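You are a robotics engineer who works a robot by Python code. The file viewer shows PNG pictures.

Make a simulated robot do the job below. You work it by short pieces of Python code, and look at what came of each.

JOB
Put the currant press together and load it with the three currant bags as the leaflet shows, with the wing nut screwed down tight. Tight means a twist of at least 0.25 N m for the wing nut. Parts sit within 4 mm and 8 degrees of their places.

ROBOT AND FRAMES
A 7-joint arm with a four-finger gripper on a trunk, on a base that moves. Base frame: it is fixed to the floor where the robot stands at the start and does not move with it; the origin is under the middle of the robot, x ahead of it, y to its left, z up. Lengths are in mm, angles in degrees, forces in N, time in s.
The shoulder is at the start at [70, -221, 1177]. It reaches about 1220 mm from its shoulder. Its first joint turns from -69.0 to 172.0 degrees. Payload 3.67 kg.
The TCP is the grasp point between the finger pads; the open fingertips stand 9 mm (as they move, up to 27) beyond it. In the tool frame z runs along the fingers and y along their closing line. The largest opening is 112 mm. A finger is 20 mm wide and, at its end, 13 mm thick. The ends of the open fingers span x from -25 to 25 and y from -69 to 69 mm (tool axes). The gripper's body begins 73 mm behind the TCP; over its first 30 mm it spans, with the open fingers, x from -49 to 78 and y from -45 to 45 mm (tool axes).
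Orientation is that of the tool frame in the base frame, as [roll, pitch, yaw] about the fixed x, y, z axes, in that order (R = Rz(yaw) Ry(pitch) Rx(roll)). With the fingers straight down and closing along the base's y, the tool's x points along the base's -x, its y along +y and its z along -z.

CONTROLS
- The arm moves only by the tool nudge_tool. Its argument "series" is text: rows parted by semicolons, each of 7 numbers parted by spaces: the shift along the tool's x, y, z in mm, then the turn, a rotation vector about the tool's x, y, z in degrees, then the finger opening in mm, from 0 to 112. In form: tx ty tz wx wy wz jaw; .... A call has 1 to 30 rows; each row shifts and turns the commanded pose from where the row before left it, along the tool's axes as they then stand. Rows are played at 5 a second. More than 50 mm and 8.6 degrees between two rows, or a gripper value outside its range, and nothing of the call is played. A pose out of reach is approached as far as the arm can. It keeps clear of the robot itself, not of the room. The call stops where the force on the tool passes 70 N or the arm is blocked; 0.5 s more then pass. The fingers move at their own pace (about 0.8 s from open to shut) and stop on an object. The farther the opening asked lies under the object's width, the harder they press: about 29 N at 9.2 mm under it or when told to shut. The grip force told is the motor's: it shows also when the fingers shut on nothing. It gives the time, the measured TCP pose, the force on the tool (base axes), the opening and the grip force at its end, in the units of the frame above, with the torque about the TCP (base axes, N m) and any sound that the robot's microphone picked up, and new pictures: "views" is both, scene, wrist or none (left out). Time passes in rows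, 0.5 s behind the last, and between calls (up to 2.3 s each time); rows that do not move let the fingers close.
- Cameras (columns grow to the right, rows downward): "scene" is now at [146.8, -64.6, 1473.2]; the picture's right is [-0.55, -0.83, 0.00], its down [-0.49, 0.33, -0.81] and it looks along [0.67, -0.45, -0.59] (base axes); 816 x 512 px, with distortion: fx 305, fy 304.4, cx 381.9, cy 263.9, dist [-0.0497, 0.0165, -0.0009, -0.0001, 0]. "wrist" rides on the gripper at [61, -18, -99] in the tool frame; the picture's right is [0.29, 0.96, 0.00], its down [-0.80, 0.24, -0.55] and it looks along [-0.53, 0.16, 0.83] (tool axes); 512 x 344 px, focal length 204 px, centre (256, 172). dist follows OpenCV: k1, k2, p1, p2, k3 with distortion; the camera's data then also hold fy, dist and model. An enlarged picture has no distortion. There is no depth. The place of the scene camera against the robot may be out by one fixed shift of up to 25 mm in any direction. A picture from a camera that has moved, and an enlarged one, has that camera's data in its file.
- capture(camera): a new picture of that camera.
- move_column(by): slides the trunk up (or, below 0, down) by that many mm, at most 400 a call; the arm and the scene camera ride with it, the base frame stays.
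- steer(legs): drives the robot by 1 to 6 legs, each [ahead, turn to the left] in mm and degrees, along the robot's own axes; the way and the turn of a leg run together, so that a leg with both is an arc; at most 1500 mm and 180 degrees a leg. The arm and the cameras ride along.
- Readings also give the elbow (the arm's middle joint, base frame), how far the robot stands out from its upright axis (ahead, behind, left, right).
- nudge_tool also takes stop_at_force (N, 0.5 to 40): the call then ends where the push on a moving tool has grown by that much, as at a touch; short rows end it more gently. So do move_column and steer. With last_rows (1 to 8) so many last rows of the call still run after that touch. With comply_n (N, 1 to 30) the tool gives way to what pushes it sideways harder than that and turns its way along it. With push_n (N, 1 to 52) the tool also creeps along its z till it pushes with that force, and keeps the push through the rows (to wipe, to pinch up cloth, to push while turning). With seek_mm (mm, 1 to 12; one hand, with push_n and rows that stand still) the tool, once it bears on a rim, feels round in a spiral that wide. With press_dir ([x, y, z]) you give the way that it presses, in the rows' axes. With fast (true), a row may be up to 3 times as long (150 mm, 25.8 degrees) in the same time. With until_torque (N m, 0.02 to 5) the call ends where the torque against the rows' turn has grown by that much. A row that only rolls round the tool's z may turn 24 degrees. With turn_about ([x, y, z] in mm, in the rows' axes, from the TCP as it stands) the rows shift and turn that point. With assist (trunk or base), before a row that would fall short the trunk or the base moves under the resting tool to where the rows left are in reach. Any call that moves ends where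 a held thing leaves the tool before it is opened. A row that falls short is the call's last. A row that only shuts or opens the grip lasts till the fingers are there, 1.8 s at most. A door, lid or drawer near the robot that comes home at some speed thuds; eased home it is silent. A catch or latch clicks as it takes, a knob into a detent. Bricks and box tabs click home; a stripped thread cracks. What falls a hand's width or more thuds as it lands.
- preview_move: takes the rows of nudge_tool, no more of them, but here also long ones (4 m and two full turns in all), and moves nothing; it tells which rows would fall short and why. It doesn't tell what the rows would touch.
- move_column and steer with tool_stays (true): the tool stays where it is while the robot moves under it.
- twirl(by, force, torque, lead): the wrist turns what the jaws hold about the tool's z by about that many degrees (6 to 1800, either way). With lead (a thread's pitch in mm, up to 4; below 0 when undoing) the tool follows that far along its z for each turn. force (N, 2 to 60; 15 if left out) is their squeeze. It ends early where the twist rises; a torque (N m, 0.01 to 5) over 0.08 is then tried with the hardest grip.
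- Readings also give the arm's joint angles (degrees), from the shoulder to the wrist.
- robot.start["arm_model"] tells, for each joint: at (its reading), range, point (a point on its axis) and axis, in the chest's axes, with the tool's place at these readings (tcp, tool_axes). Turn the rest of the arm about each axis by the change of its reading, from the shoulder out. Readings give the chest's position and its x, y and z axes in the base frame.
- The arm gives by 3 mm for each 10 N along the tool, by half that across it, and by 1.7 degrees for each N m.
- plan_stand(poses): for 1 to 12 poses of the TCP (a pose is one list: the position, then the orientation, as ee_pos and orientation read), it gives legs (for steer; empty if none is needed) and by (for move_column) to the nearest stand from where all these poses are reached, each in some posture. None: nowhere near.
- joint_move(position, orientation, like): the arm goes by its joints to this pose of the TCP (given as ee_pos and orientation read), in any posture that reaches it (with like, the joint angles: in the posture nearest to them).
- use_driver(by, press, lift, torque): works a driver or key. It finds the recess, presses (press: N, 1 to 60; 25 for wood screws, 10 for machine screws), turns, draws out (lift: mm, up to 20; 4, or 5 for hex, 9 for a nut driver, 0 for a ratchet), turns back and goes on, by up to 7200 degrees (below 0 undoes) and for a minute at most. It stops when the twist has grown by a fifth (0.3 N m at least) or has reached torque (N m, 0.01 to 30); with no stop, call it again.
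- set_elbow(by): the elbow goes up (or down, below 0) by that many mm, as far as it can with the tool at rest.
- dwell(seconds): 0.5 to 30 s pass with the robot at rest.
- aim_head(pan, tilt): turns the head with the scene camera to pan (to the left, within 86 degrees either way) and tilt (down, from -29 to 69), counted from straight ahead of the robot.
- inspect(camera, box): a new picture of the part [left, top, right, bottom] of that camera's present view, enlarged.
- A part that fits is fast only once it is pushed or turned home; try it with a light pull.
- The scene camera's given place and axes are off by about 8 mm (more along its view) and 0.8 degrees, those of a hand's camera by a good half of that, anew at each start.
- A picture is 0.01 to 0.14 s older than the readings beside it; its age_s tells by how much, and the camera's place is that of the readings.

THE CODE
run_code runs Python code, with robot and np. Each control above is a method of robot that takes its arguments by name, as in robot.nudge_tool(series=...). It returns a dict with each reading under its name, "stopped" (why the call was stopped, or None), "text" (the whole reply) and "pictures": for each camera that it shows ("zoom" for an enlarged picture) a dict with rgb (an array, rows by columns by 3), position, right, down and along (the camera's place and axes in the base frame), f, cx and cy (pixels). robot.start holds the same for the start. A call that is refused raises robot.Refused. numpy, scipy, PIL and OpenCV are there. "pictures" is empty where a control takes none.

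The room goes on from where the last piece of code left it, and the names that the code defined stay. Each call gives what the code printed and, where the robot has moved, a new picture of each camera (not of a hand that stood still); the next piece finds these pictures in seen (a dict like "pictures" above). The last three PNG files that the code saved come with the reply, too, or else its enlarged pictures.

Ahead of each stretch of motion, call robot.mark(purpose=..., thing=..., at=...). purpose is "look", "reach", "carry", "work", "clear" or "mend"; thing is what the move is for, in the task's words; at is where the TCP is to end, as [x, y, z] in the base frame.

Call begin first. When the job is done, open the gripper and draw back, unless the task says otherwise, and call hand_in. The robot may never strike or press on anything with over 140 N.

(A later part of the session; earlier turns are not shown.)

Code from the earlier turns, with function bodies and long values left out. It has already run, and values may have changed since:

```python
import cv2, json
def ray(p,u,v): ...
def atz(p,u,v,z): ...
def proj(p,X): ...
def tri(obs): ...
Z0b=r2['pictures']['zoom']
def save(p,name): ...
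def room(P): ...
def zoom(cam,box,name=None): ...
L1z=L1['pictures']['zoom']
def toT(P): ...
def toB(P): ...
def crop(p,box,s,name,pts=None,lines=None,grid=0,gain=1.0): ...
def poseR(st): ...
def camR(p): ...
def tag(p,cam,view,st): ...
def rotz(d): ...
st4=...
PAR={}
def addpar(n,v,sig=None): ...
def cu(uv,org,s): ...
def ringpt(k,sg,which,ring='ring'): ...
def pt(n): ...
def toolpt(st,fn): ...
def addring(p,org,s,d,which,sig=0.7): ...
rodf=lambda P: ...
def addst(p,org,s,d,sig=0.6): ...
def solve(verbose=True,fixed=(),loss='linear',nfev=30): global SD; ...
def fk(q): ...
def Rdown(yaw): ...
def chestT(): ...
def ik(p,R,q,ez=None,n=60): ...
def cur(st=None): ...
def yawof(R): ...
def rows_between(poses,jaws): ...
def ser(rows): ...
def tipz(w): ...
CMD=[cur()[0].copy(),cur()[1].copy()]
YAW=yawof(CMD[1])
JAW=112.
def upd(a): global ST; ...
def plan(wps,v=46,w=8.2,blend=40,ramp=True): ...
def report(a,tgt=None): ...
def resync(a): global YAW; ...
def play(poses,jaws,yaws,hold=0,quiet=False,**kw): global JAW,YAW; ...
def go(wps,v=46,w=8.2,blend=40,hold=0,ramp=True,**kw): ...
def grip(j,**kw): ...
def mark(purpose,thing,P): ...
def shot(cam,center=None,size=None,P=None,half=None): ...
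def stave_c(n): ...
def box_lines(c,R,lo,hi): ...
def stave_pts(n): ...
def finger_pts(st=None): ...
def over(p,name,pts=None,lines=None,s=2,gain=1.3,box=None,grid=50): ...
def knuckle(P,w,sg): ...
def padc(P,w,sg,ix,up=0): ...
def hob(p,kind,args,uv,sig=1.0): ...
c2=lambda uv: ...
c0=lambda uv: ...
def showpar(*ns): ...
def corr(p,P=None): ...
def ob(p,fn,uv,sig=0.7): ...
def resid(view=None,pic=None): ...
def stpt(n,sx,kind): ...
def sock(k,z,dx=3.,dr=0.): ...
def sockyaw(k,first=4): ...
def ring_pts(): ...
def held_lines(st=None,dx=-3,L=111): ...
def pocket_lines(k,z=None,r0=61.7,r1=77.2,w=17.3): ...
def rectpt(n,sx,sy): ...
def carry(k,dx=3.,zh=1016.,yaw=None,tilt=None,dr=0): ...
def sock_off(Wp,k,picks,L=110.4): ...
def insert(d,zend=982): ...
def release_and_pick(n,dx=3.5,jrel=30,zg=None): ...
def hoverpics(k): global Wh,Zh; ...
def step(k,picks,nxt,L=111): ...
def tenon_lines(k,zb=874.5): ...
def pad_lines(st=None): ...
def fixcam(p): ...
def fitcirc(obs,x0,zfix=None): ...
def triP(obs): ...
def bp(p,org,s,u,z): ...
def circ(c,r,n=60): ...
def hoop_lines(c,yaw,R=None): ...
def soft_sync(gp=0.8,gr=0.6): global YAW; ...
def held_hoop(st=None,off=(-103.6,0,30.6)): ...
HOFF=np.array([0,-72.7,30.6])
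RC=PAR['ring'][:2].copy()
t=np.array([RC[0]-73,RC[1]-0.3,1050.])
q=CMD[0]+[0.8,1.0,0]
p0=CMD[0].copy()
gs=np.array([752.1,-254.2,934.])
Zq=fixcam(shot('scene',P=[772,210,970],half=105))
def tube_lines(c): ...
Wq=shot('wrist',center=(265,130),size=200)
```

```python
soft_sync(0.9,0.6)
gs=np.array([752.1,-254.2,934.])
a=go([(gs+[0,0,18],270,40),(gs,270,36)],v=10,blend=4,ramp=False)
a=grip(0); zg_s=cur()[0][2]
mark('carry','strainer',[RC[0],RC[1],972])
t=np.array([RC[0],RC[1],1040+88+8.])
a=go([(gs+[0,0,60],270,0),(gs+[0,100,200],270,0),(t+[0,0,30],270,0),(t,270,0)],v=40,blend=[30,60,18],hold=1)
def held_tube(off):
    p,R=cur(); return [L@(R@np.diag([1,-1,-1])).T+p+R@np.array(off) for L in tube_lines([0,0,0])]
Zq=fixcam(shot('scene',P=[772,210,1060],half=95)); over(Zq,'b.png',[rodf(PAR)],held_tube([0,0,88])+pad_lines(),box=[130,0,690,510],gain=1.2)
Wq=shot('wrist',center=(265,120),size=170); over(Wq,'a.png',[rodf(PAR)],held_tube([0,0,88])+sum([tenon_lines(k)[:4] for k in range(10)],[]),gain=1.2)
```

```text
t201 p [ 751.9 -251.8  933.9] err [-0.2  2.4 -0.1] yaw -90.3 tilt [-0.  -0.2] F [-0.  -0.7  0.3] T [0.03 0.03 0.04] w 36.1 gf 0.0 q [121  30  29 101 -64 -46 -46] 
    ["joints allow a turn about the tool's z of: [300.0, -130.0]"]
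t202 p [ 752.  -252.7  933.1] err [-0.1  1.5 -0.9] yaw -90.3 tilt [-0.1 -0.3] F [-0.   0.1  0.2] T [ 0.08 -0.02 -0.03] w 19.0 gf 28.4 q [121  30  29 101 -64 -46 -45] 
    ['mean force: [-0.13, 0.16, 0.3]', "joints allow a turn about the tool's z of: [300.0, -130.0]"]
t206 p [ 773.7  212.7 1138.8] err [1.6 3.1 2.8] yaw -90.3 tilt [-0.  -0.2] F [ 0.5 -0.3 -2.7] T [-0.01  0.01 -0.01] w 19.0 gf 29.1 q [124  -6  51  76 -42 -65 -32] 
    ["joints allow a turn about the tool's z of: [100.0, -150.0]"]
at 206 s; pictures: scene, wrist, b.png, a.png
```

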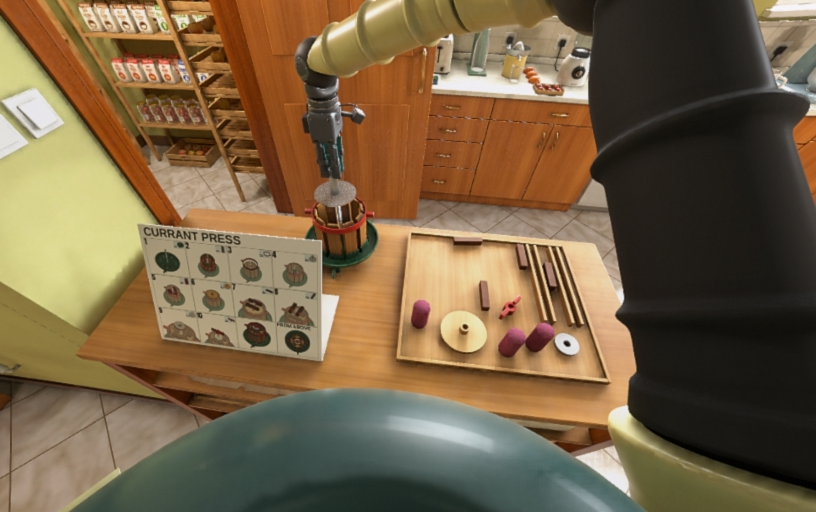

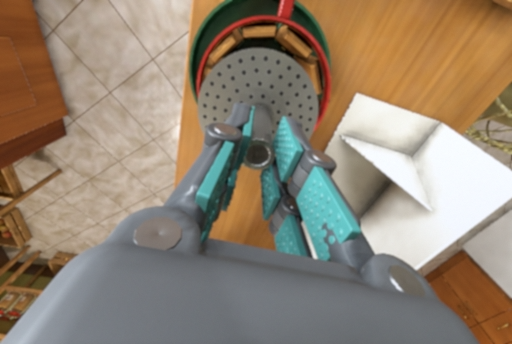

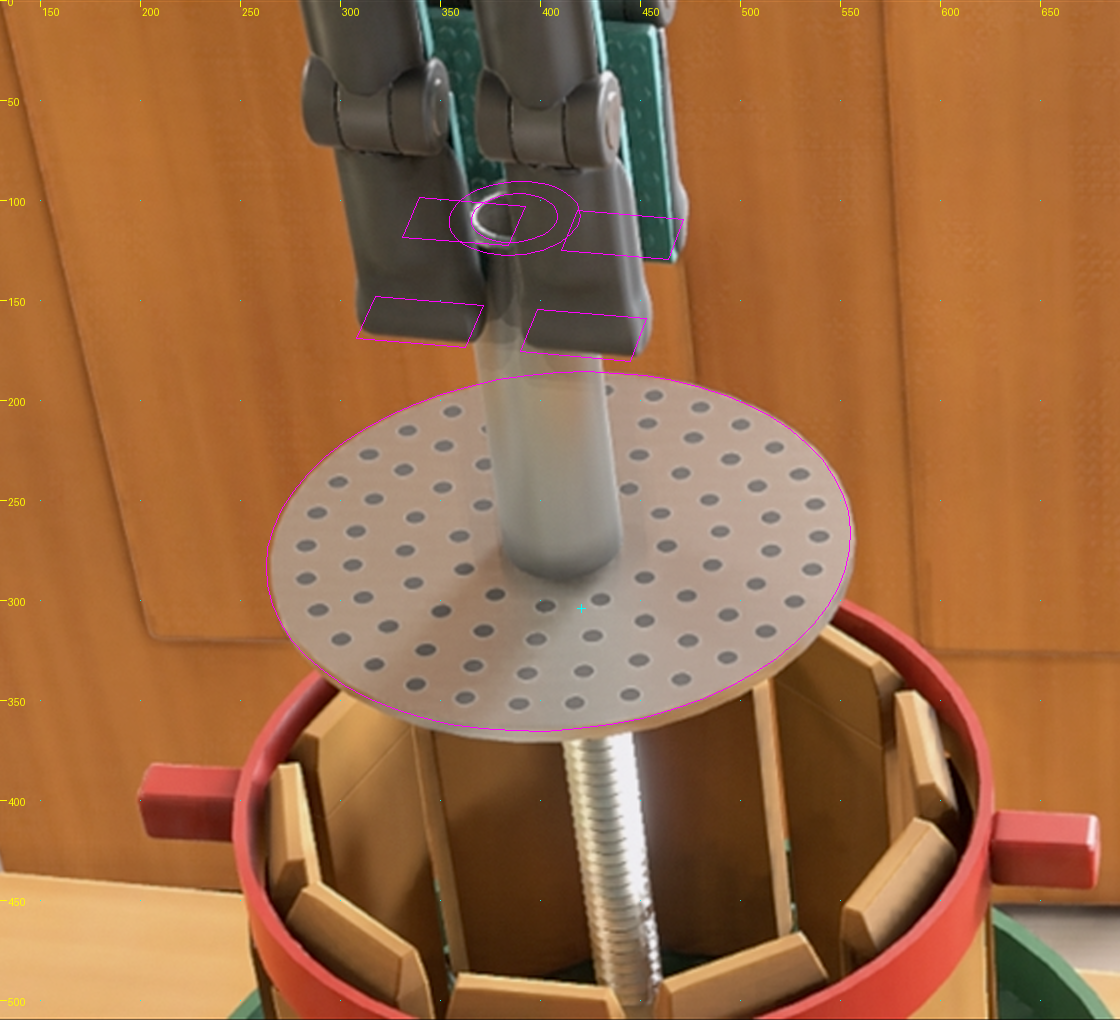

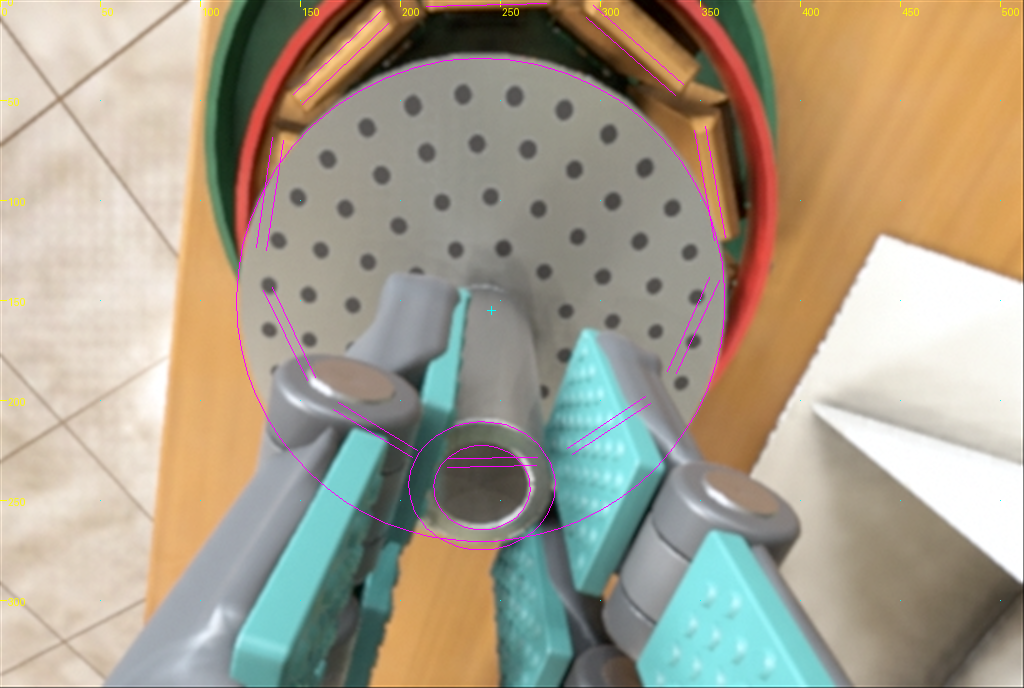

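```python
soft_sync(0.9,0.5)
a=go([([RC[0],RC[1]+0.2,1133],270,0),([RC[0],RC[1]+0.2,1105],270,0)],v=5,blend=2,ramp=False,stop_at_force=6)
if not a['stopped']:
    a=go([([RC[0],RC[1]+0.2,971],270,0)],v=10,ramp=False,stop_at_force=8)
Zq=fixcam(shot('scene',P=[772,210,1000],half=95)); over(Zq,'b.png',[rodf(PAR)],None,box=[130,0,690,510],gain=1.2,s=1)
```

```text
t208 p [ 772.1  209.  1102.5] err [ 0.  -0.7 -2.5] yaw -90.3 tilt [ 0.1 -0.2] F [ 0.3  0.  -2.8] T [0.09 0.03 0.04] w 19.0 gf 28.4 q [122  -6  50  78 -44 -63 -31] 
    ["joints allow a turn about the tool's z of: [110.0, -150.0]"]
t214 p [770.7 208.4 968.9] err [-1.4 -1.4 -2.1] yaw -90.3 tilt [-0.  -0.2] F [-1.9  1.5 -2.6] T [-0.    0.05  0.  ] w 19.0 gf 28.5 q [114  -8  44  77 -48 -54 -30] 
    ["joints allow a turn about the tool's z of: [110.0, -150.0]"]
at 214 s; pictures: scene, wrist, b.png
```

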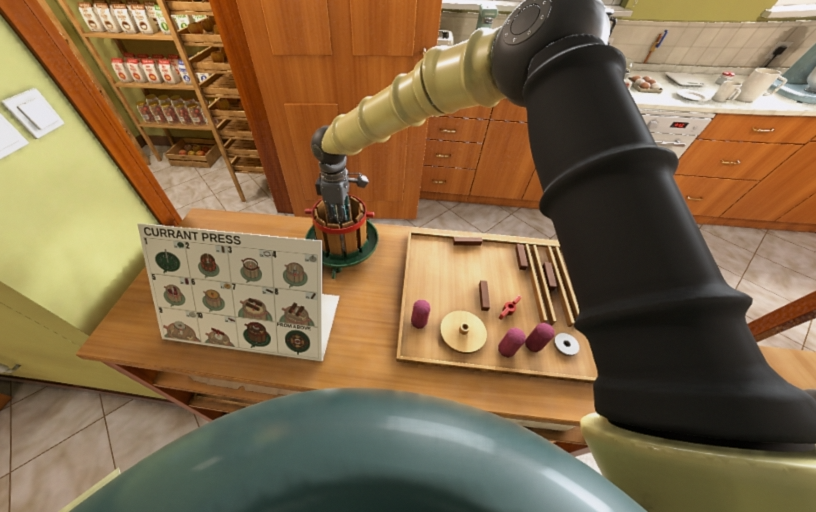

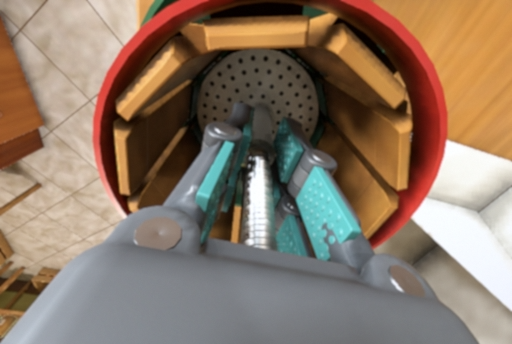

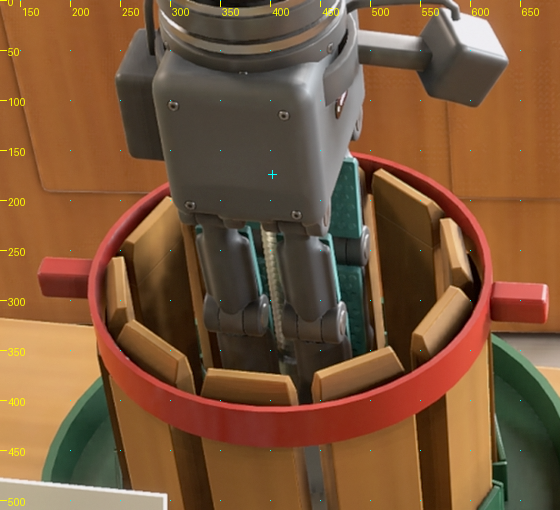

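```python
# leaflet plane: from its two right corners, running along +Y
Lc_top=triP([(Z0b,(0,0),1,(283,51)),(tag(L1z,'s','v4',st4),(0,0),1,(690,60))])[0]; Lc_bot=triP([(Z0b,(0,0),1,(215,207)),(L1z,(0,0),1,(669,492))])[0]
print(Lc_top,Lc_bot)
ev=(Lc_top-Lc_bot);Lh=np.linalg.norm(ev);ev/=Lh; eu=np.array([0,-1.,0])
def rect_panel(u0,u1,v0,v1,s,name):
    U,V=np.meshgrid(np.arange(u0,u1,1/s),np.arange(v1,v0,-1/s))
    X=Lc_bot+U.ravel()[:,None]*eu+V.ravel()[:,None]*ev
    p=fixcam(shot('scene',P=X.mean(0),size=max(62,0.55*(v1-v0))))
    uv=proj(corr(p),X).astype(np.float32)
    im=cv2.remap(p['rgb'],uv[:,0].reshape(U.shape),uv[:,1].reshape(U.shape),cv2.INTER_CUBIC)
    crop({'rgb':im},[0,0,im.shape[1],im.shape[0]],1,name,grid=50,gain=1.6)
rect_panel(-385,-280,80,185,7,'a.png'); rect_panel(-108,-3,0,105,8,'b.png'); rect_panel(-200,0,80,185,5,'c.png')
```

```text
[ 546.77  181.8  1103.21] [399.15 182.33 841.4 ]
at 214 s; pictures: a.png, b.png, c.png
```

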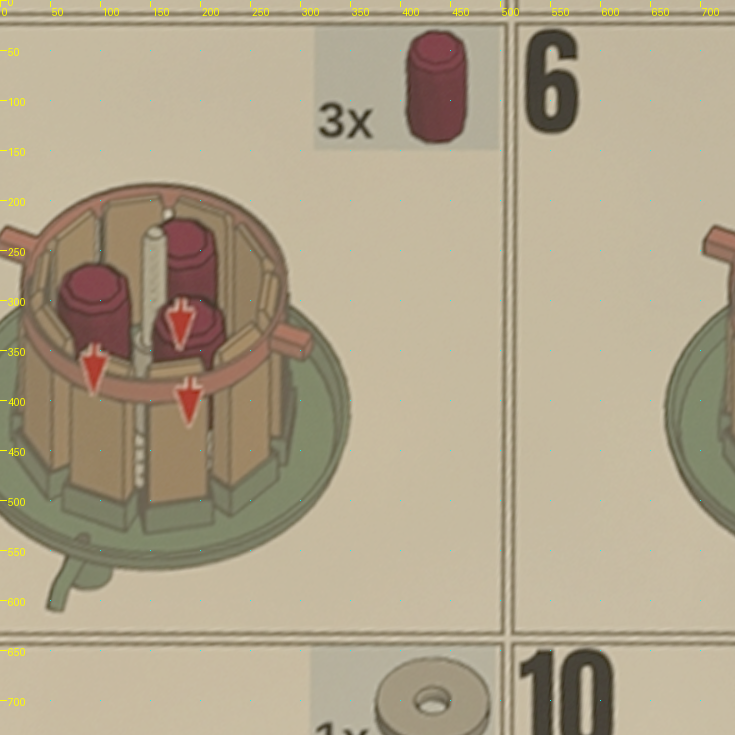

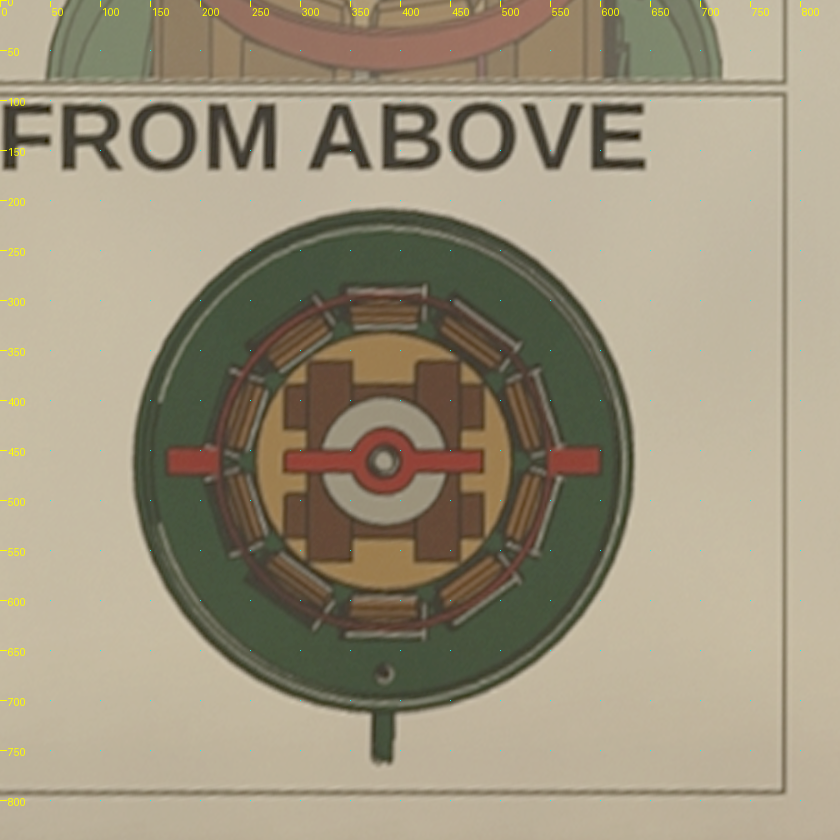

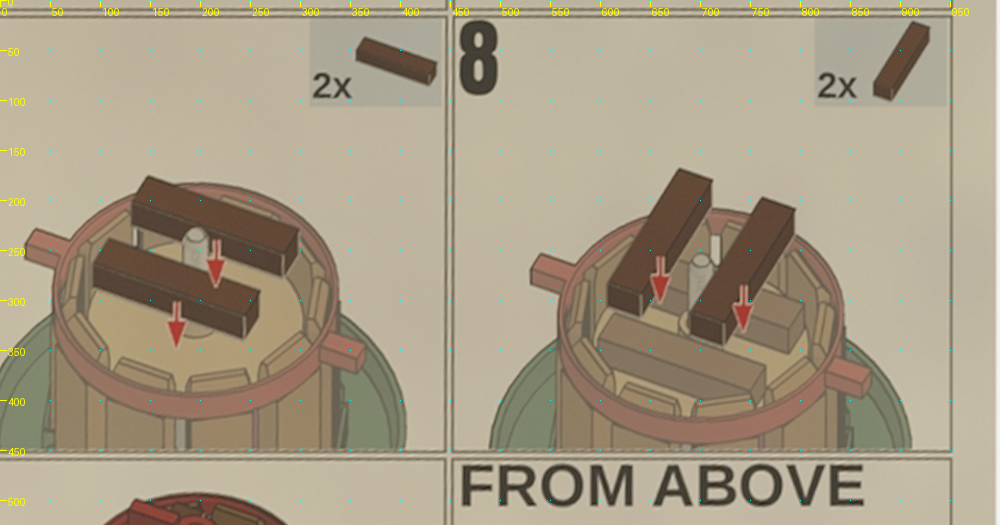

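```python
p0=CMD[0].copy()
mark('clear','strainer',[p0[0],p0[1],1090])
a=play([(p0,CMD[1])]*2,[26,34],[YAW]*2,hold=1)
BAG={1:np.array([531.5,-42.3]),2:np.array([481.2,-259.5]),3:np.array([502.5,-328.6])}
def bag_tcp(xy,yaw,side,z,ox=14.):
    u=np.array([np.cos(np.radians(yaw)),np.sin(np.radians(yaw))]); return np.r_[np.array(xy)-side*ox*u,z]
g=bag_tcp(BAG[3],270,1,945); mark('reach','first currant bag',g)
a=go([([p0[0],p0[1],1060],270,34),([p0[0]-5,p0[1]-15,1105],270,40),([g[0]+5,g[1]+10,1040],270,62),([g[0],g[1],1005],270,62),([g[0],g[1],975],270,62)],blend=[15,30,30,10])
def bag_lines(xy,zb): return [circ([xy[0],xy[1],zb+79.5],21.3)]
Zq=fixcam(shot('scene',P=[772,210,950],half=105)); over(Zq,'b.png',[rodf(PAR)],tube_lines([RC[0],RC[1],874.5]),box=[130,0,690,510],gain=1.4)
Wq=shot('wrist',center=(265,130),size=220); over(Wq,'a.png',None,bag_lines(BAG[3],846)+bag_lines(BAG[2],846)+pad_lines(),gain=1.2)
```

```text
t216 p [770.3 208.1 968.4] err [-1.7 -1.6 -2.6] yaw -89.8 tilt [ 0.  -0.3] F [-0.   0.1 -0.1] T [ 0.   -0.03  0.04] w 33.7 gf 0.1 q [114  -8  44  77 -48 -54 -30] 
    ['mean force: [0.32, -0.02, -0.38]', "joints allow a turn about the tool's z of: [110.0, -150.0]"]
t220 p [ 502.4 -313.6  971. ] err [-0.1  1.  -4. ] yaw -90.3 tilt [0. 0.] F [-0.8  0.3 -0.9] T [ 0.   -0.01  0.  ] w 62.2 gf 0.1 q [144  39   8 135 -82 -36 -29] 
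    ["joints allow a turn about the tool's z of: [340.0, -140.0]"]
at 220 s; pictures: scene, wrist, b.png, a.png
```

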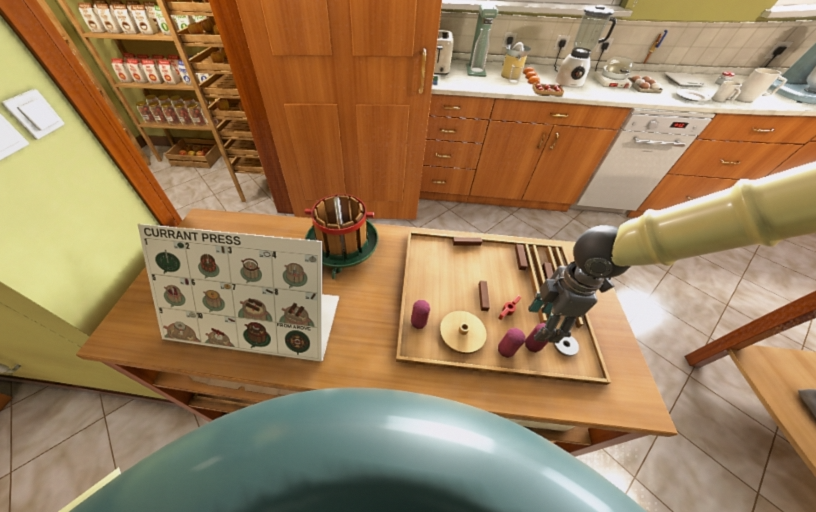

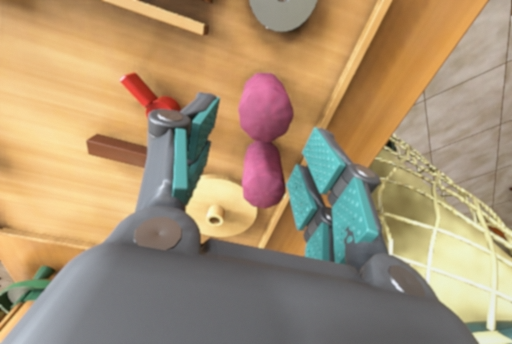

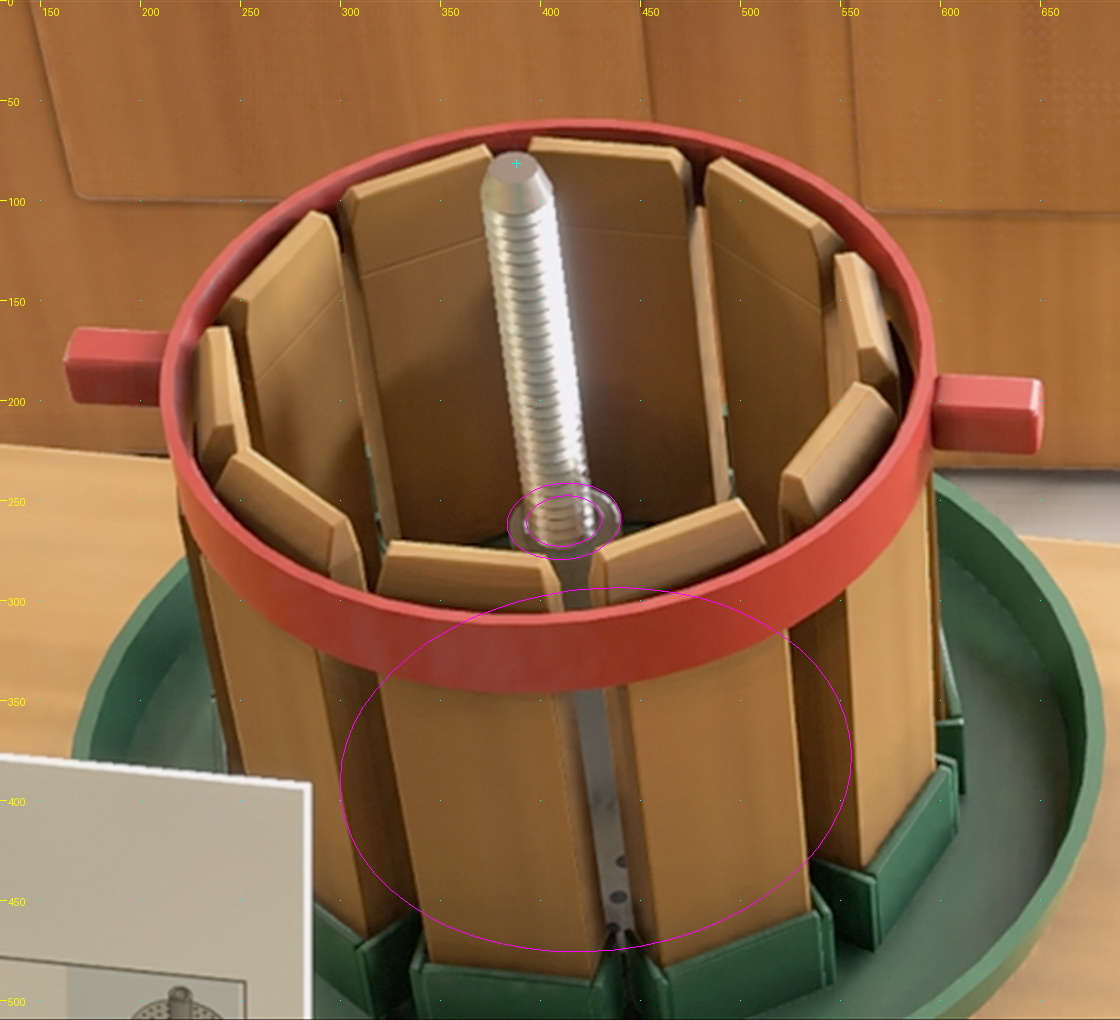

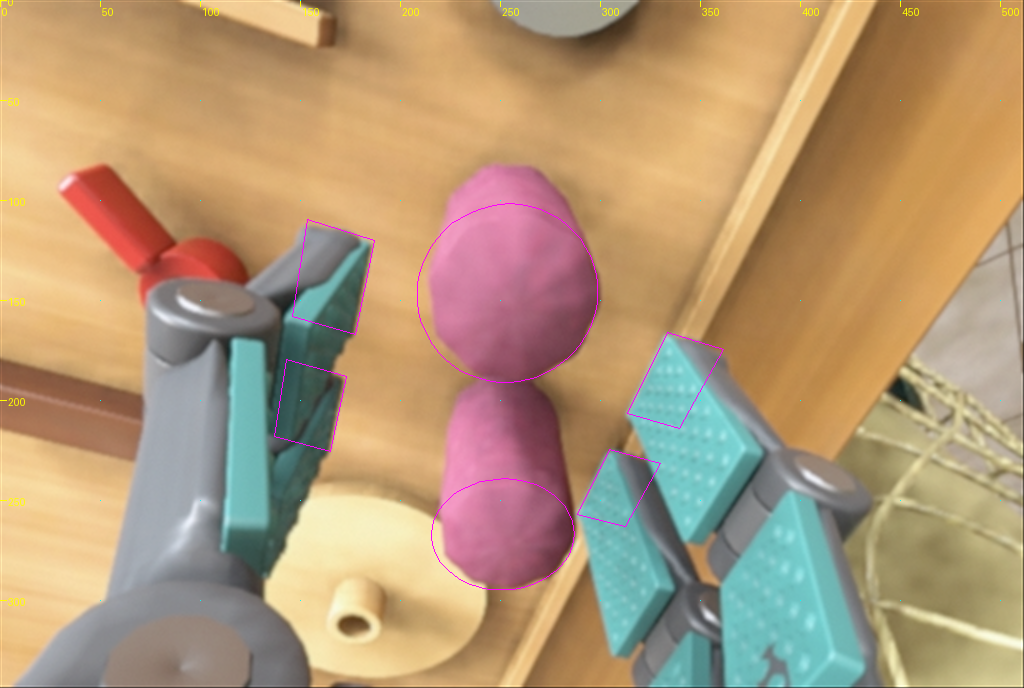

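```python
soft_sync(0.7,0.5)
BAG[3]=np.array([501.3,-328.4]);BAG[2]=np.array([480.2,-259.5]);BAG[1]=np.array([530.7,-42.3])
g=bag_tcp(BAG[3],270,1,944)
a=go([(g+[0,0,18],270,56),(g,270,50)],v=12,blend=4,ramp=False)
a=play([tuple(CMD)]*2,[40,33],[YAW]*2,hold=2); zb=cur()[0][2]
def bag_place(az): return RC+36*np.array([np.cos(np.radians(az)),np.sin(np.radians(az))])
t=bag_tcp(bag_place(240.2),240.2,1,1112); mark('carry','first currant bag',[t[0],t[1],985])
a=go([(g+[0,0,110],270,33),(g+[60,130,210],262,33),(t+[0,-5,45],241,33),(t,240.2,33)],v=42,blend=[40,60,25],hold=1)
def held_bag(side,L=98,ox=14):
    p,R=cur(); c=p+R@[side*ox,0,L]; return [circ(c+[0,0,79.5],20),circ(c+[0,0,7],20)]
Zq=fixcam(shot('scene',P=[772,210,1030],half=105)); over(Zq,'b.png',[rodf(PAR)],held_bag(1)+pad_lines(),box=[130,0,690,510],gain=1.2)
Wq=shot('wrist',center=(265,110),size=200); over(Wq,'a.png',[rodf(PAR)],held_bag(1)+sum([tenon_lines(k)[:4] for k in range(10)],[]),gain=1.2)
```

```text
t222 p [ 501.3 -315.4  944.2] err [ 0.  -1.   0.2] yaw -89.8 tilt [ 0.1 -0.1] F [ 0.2  0.4 -0.4] T [ 0.   -0.01 -0.02] w 49.5 gf 0.0 q [141  38   8 135 -87 -34 -26] 
    ["joints allow a turn about the tool's z of: [350.0, -140.0]"]
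t223 p [ 501.6 -314.9  944.2] err [ 0.3 -0.5  0.2] yaw -89.8 tilt [ 0.2 -0.1] F [-0.3  0.1  0.3] T [ 0.02 -0.02 -0.02] w 42.2 gf 27.8 q [141  38   8 135 -86 -34 -26] 
    ['mean force: [0.06, -0.03, 0.34]', "joints allow a turn about the tool's z of: [350.0, -140.0]"]
t228 p [ 758.8  188.2 1112.1] err [-2.4 -2.3  0.1] yaw -119.3 tilt [-0.  -0.1] F [ 0.3  0.9 -0.9] T [-0.01  0.02  0.05] w 42.2 gf 27.5 q [129  -8  42  81 -33 -58  -8] 
    ["joints allow a turn about the tool's z of: [60.0, -180.0]"]
at 228 s; pictures: scene, wrist, b.png, a.png
```

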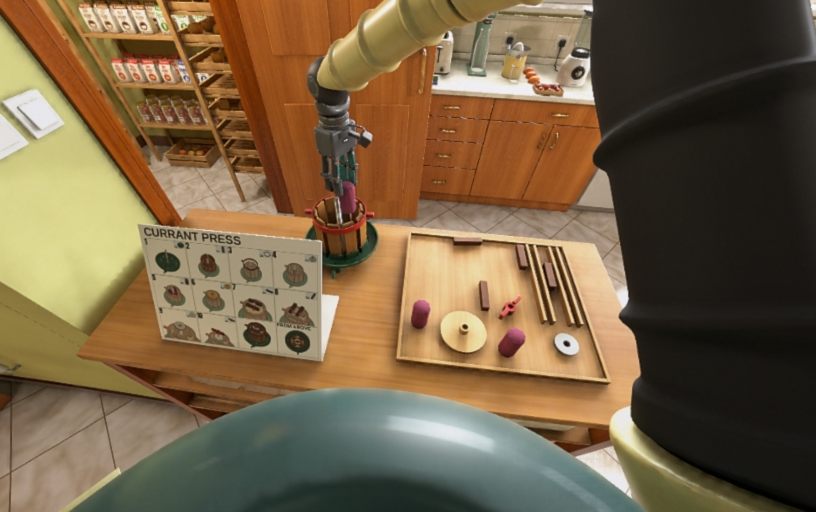

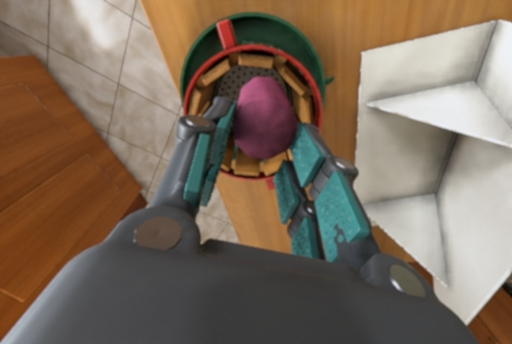

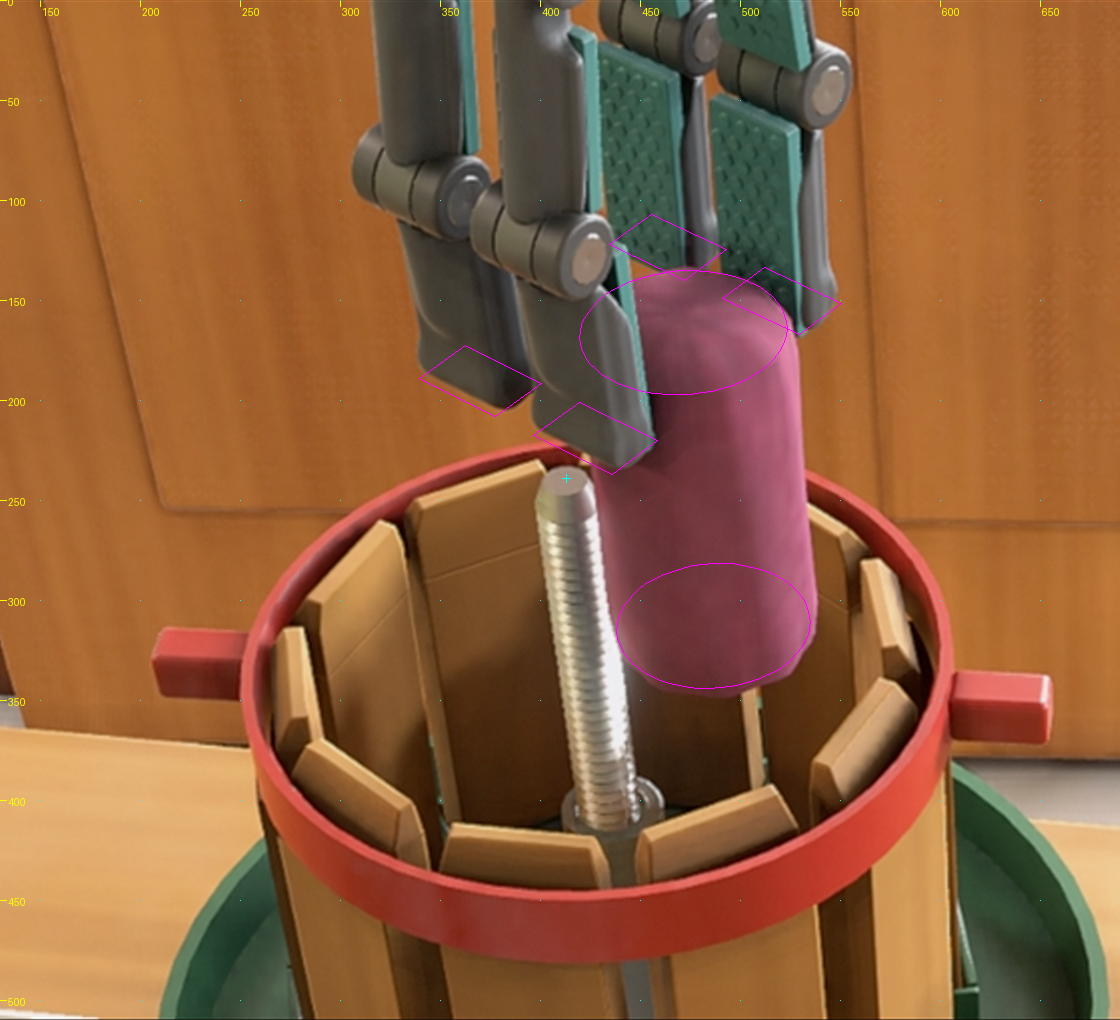

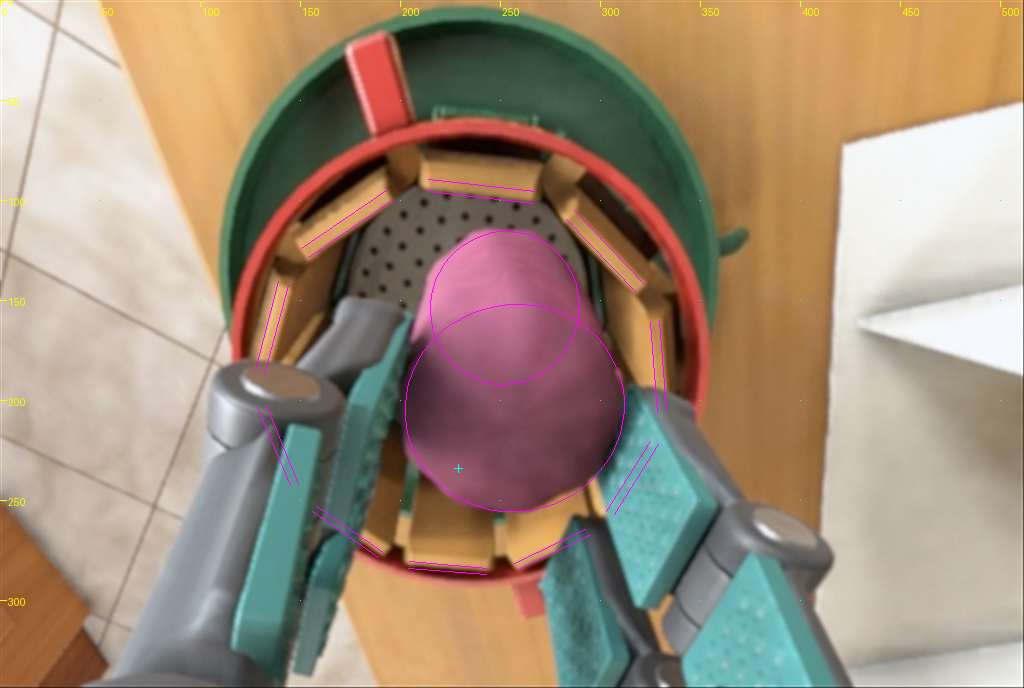

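```python
def bag_place(az,r=35.5): return RC+r*np.array([np.cos(np.radians(az)),np.sin(np.radians(az))])
def lower_bag(az,yaw,side,ox,zrel):
    soft_sync(0.85,0.5)
    t=bag_tcp(bag_place(az),yaw,side,zrel,ox)
    a=go([([t[0],t[1],1100],yaw,JAW),([t[0],t[1],1005],yaw,JAW)],v=22,blend=6,ramp=False)
    soft_sync(0.6,0.3)
    a=go([([t[0],t[1],998],yaw,JAW),(t,yaw,JAW)],v=5,blend=3,ramp=False,stop_at_force=4)
    return a
a=lower_bag(240.2,240.2,1,14.6,985)
if not a['stopped'] or cur()[0][2]<992:
    p0=CMD[0].copy(); mark('clear','first currant bag',[p0[0],p0[1],1090])
    a=play([(p0,CMD[1])]*2,[42,47],[YAW]*2,hold=1)
    g=bag_tcp(BAG[2],290,-1,944); mark('reach','second currant bag',g)
    a=go([([p0[0],p0[1],1065],YAW,47),([p0[0]-5,p0[1]-15,1105],YAW+3,50),([g[0]+5,g[1]+10,1040],288,62),([g[0],g[1],1005],290,62),([g[0],g[1],975],290,62)],blend=[15,30,30,10])
    Wq=shot('wrist',center=(265,130),size=220); over(Wq,'a.png',None,bag_lines(BAG[2],846)+pad_lines(),gain=1.2)
Zq=fixcam(shot('scene',P=[772,210,950],half=105)); over(Zq,'b.png',[rodf(PAR)],bag_lines(bag_place(240.2,36),877.5),box=[130,0,690,510],gain=1.4)
```

```text
t229 p [ 761.1  193.6 1005.5] err [-0.7  2.2  0.5] yaw -120.0 tilt [-0.2 -0.1] F [-0.1  0.7 -0.9] T [ 0.02 -0.    0.  ] w 42.2 gf 27.8 q [122 -11  38  81 -35 -50  -6] 
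    ["joints allow a turn about the tool's z of: [60.0, -180.0]"]
t231 p [762.2 191.2 986.2] err [ 0.5 -0.2  1.2] yaw -120.0 tilt [-0.2 -0.1] F [ 1.1 -0.4 -0.8] T [ 0.02 -0.    0.  ] w 42.2 gf 27.8 q [121 -11  37  81 -36 -49  -6] 
    ["joints allow a turn about the tool's z of: [70.0, -180.0]"]
t232 p [761.7 191.1 986.1] err [-0.  -0.3  1.1] yaw -120.0 tilt [-0.2 -0.1] F [ 0.1  0.5 -0.6] T [ 0.02 -0.   -0.02] w 47.4 gf 0.2 q [121 -12  37  81 -36 -49  -6] 
    ['mean force: [0.32, -0.02, -0.23]', "joints allow a turn about the tool's z of: [70.0, -180.0]"]
t237 p [ 484.9 -273.8  975.5] err [-0.1 -1.1  0.5] yaw -70.2 tilt [0.3 0. ] F [-0.3 -0.6  0.8] T [ 0.03 -0.01  0.04] w 62.1 gf 0.0 q [143  33  10 138 -83 -33 -42] 
    ["joints allow a turn about the tool's z of: [360.0, -130.0]"]
at 237 s; pictures: scene, wrist, a.png, b.png
```

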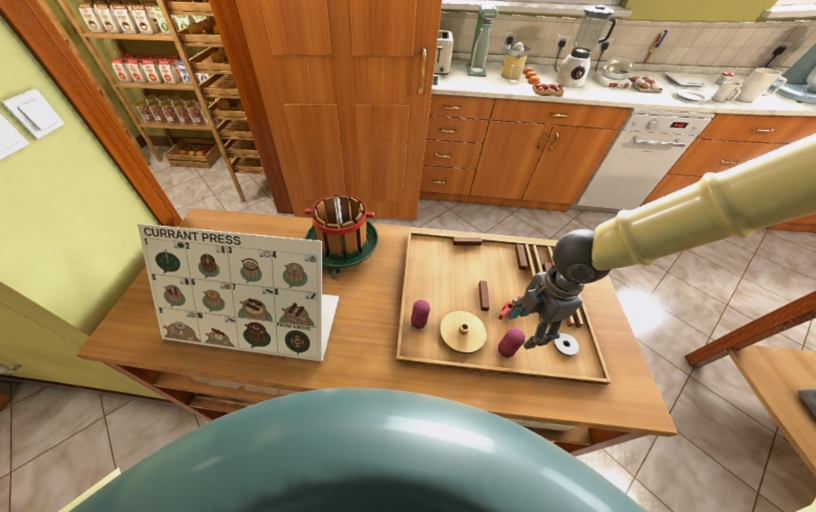

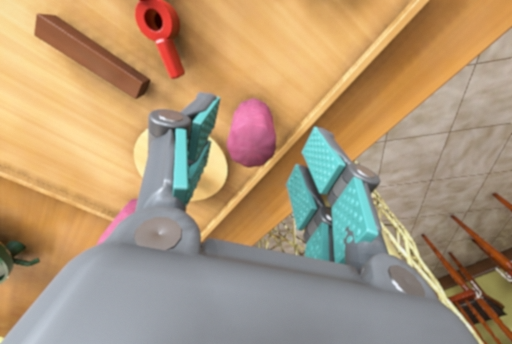

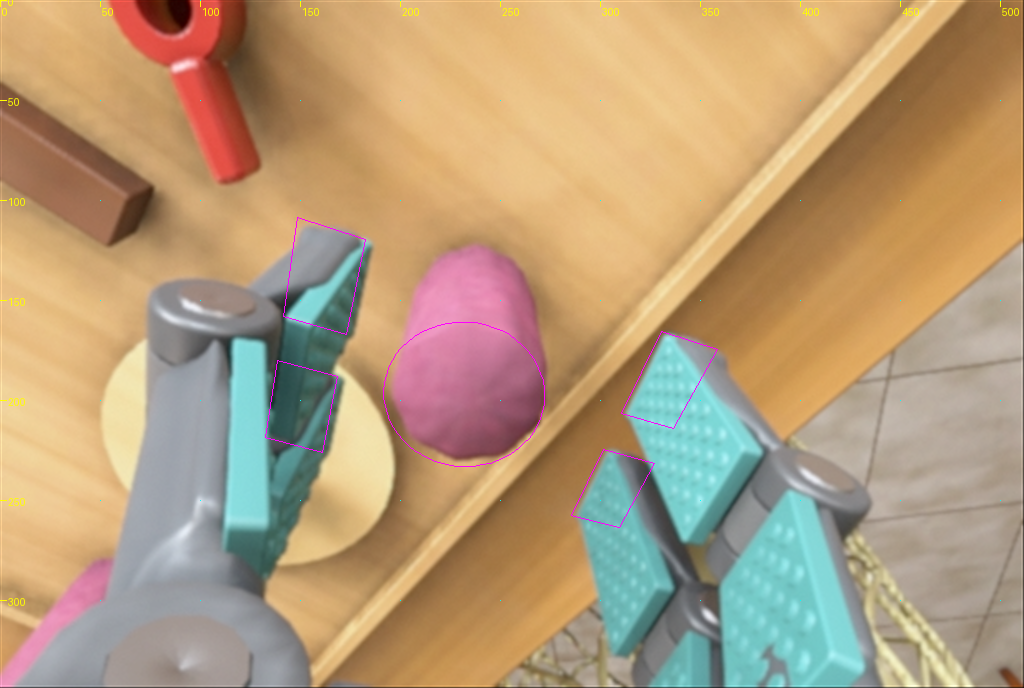

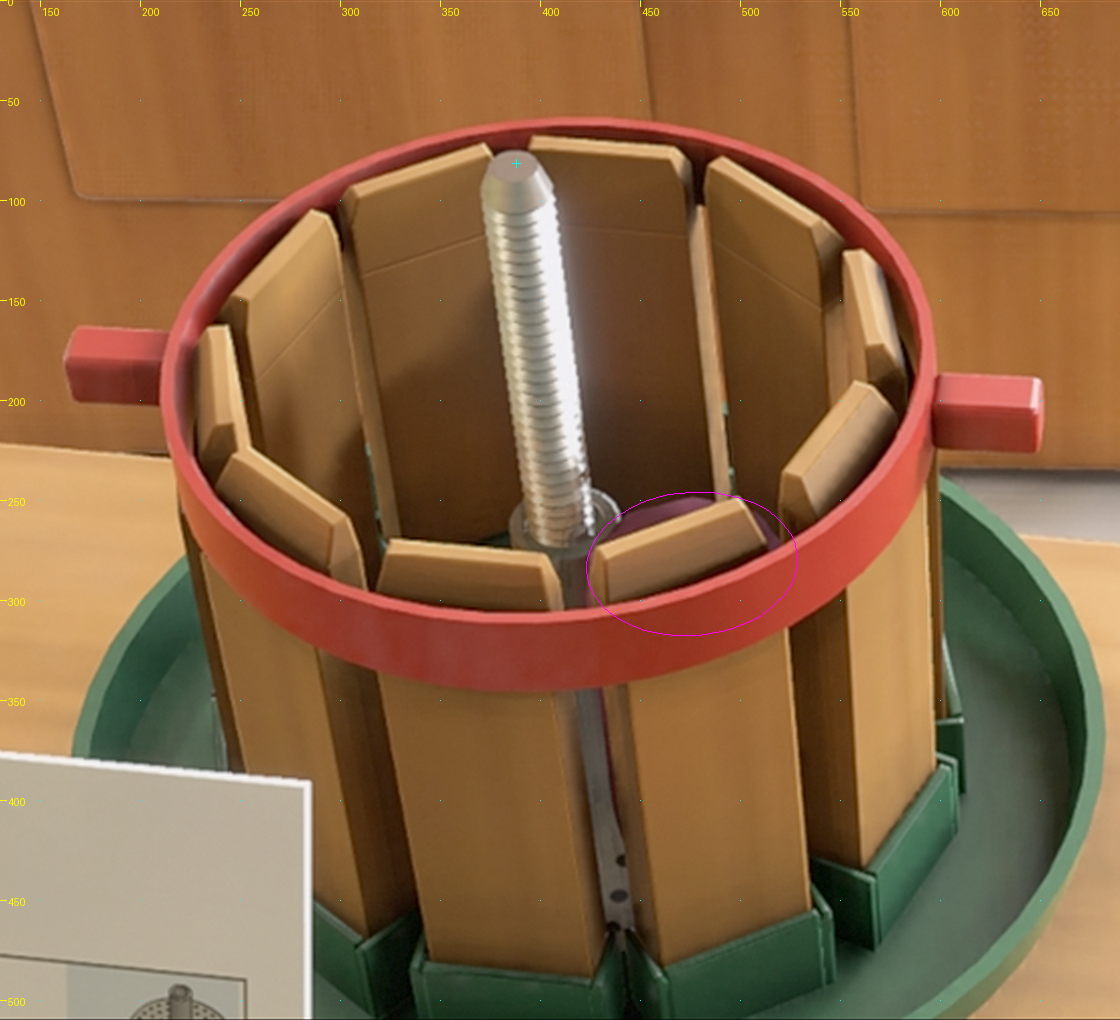

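```python
soft_sync(0.7,0.5)
g=bag_tcp(BAG[2]+[-0.3,-1.0],290,-1,944)
a=go([(g+[0,0,18],290,56),(g,290,50)],v=12,blend=4,ramp=False)
a=play([tuple(CMD)]*2,[43,36],[YAW]*2,hold=1)
t=bag_tcp(bag_place(120.2),300.2,-1,1112); mark('carry','second currant bag',[t[0],t[1],990])
a=go([(g+[0,0,110],290,36),(g+[70,130,225],293,36),(t+[-3,-5,62],300,36),(t,300.2,36)],v=42,blend=[40,60,20],hold=1)
Zq=fixcam(shot('scene',P=[772,210,1030],half=105)); over(Zq,'b.png',[rodf(PAR)],held_bag(-1)+pad_lines(),box=[130,0,690,510],gain=1.2)
Wq=shot('wrist',center=(265,110),size=200); over(Wq,'a.png',[rodf(PAR)],held_bag(-1)+bag_lines(bag_place(240.2,36),877.5)+sum([tenon_lines(k)[:4] for k in range(10)],[]),gain=1.4)
```

```text
t238 p [ 483.6 -273.2  943.8] err [-1.1  0.4 -0.2] yaw -69.9 tilt [-0.1  0.3] F [ 0.2 -0.8  0.1] T [0.   0.02 0.01] w 50.0 gf 0.0 q [139  32  10 138 -89 -30 -37] 
    ["joints allow a turn about the tool's z of: [360.0, -130.0]"]
t239 p [ 483.3 -273.   943.8] err [-1.4  0.6 -0.2] yaw -69.9 tilt [0.1 0.4] F [-0.8  1.3  1.7] T [0.01 0.05 0.02] w 40.3 gf 11.8 q [139  32  10 138 -88 -30 -37] 
    ['mean force: [0.02, -0.16, 0.48]', "joints allow a turn about the tool's z of: [360.0, -130.0]"]
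t244 p [ 761.6  229.2 1110.1] err [ 0.3  1.1 -1.9] yaw -59.9 tilt [ 0.  -0.2] F [-0.1  0.6 -1.2] T [ 0.    0.   -0.01] w 40.3 gf 11.6 q [124  -8  48  77 -40 -62 -62] 
    ["joints allow a turn about the tool's z of: [90.0, -120.0]"]
at 244 s; pictures: scene, wrist, b.png, a.png
```

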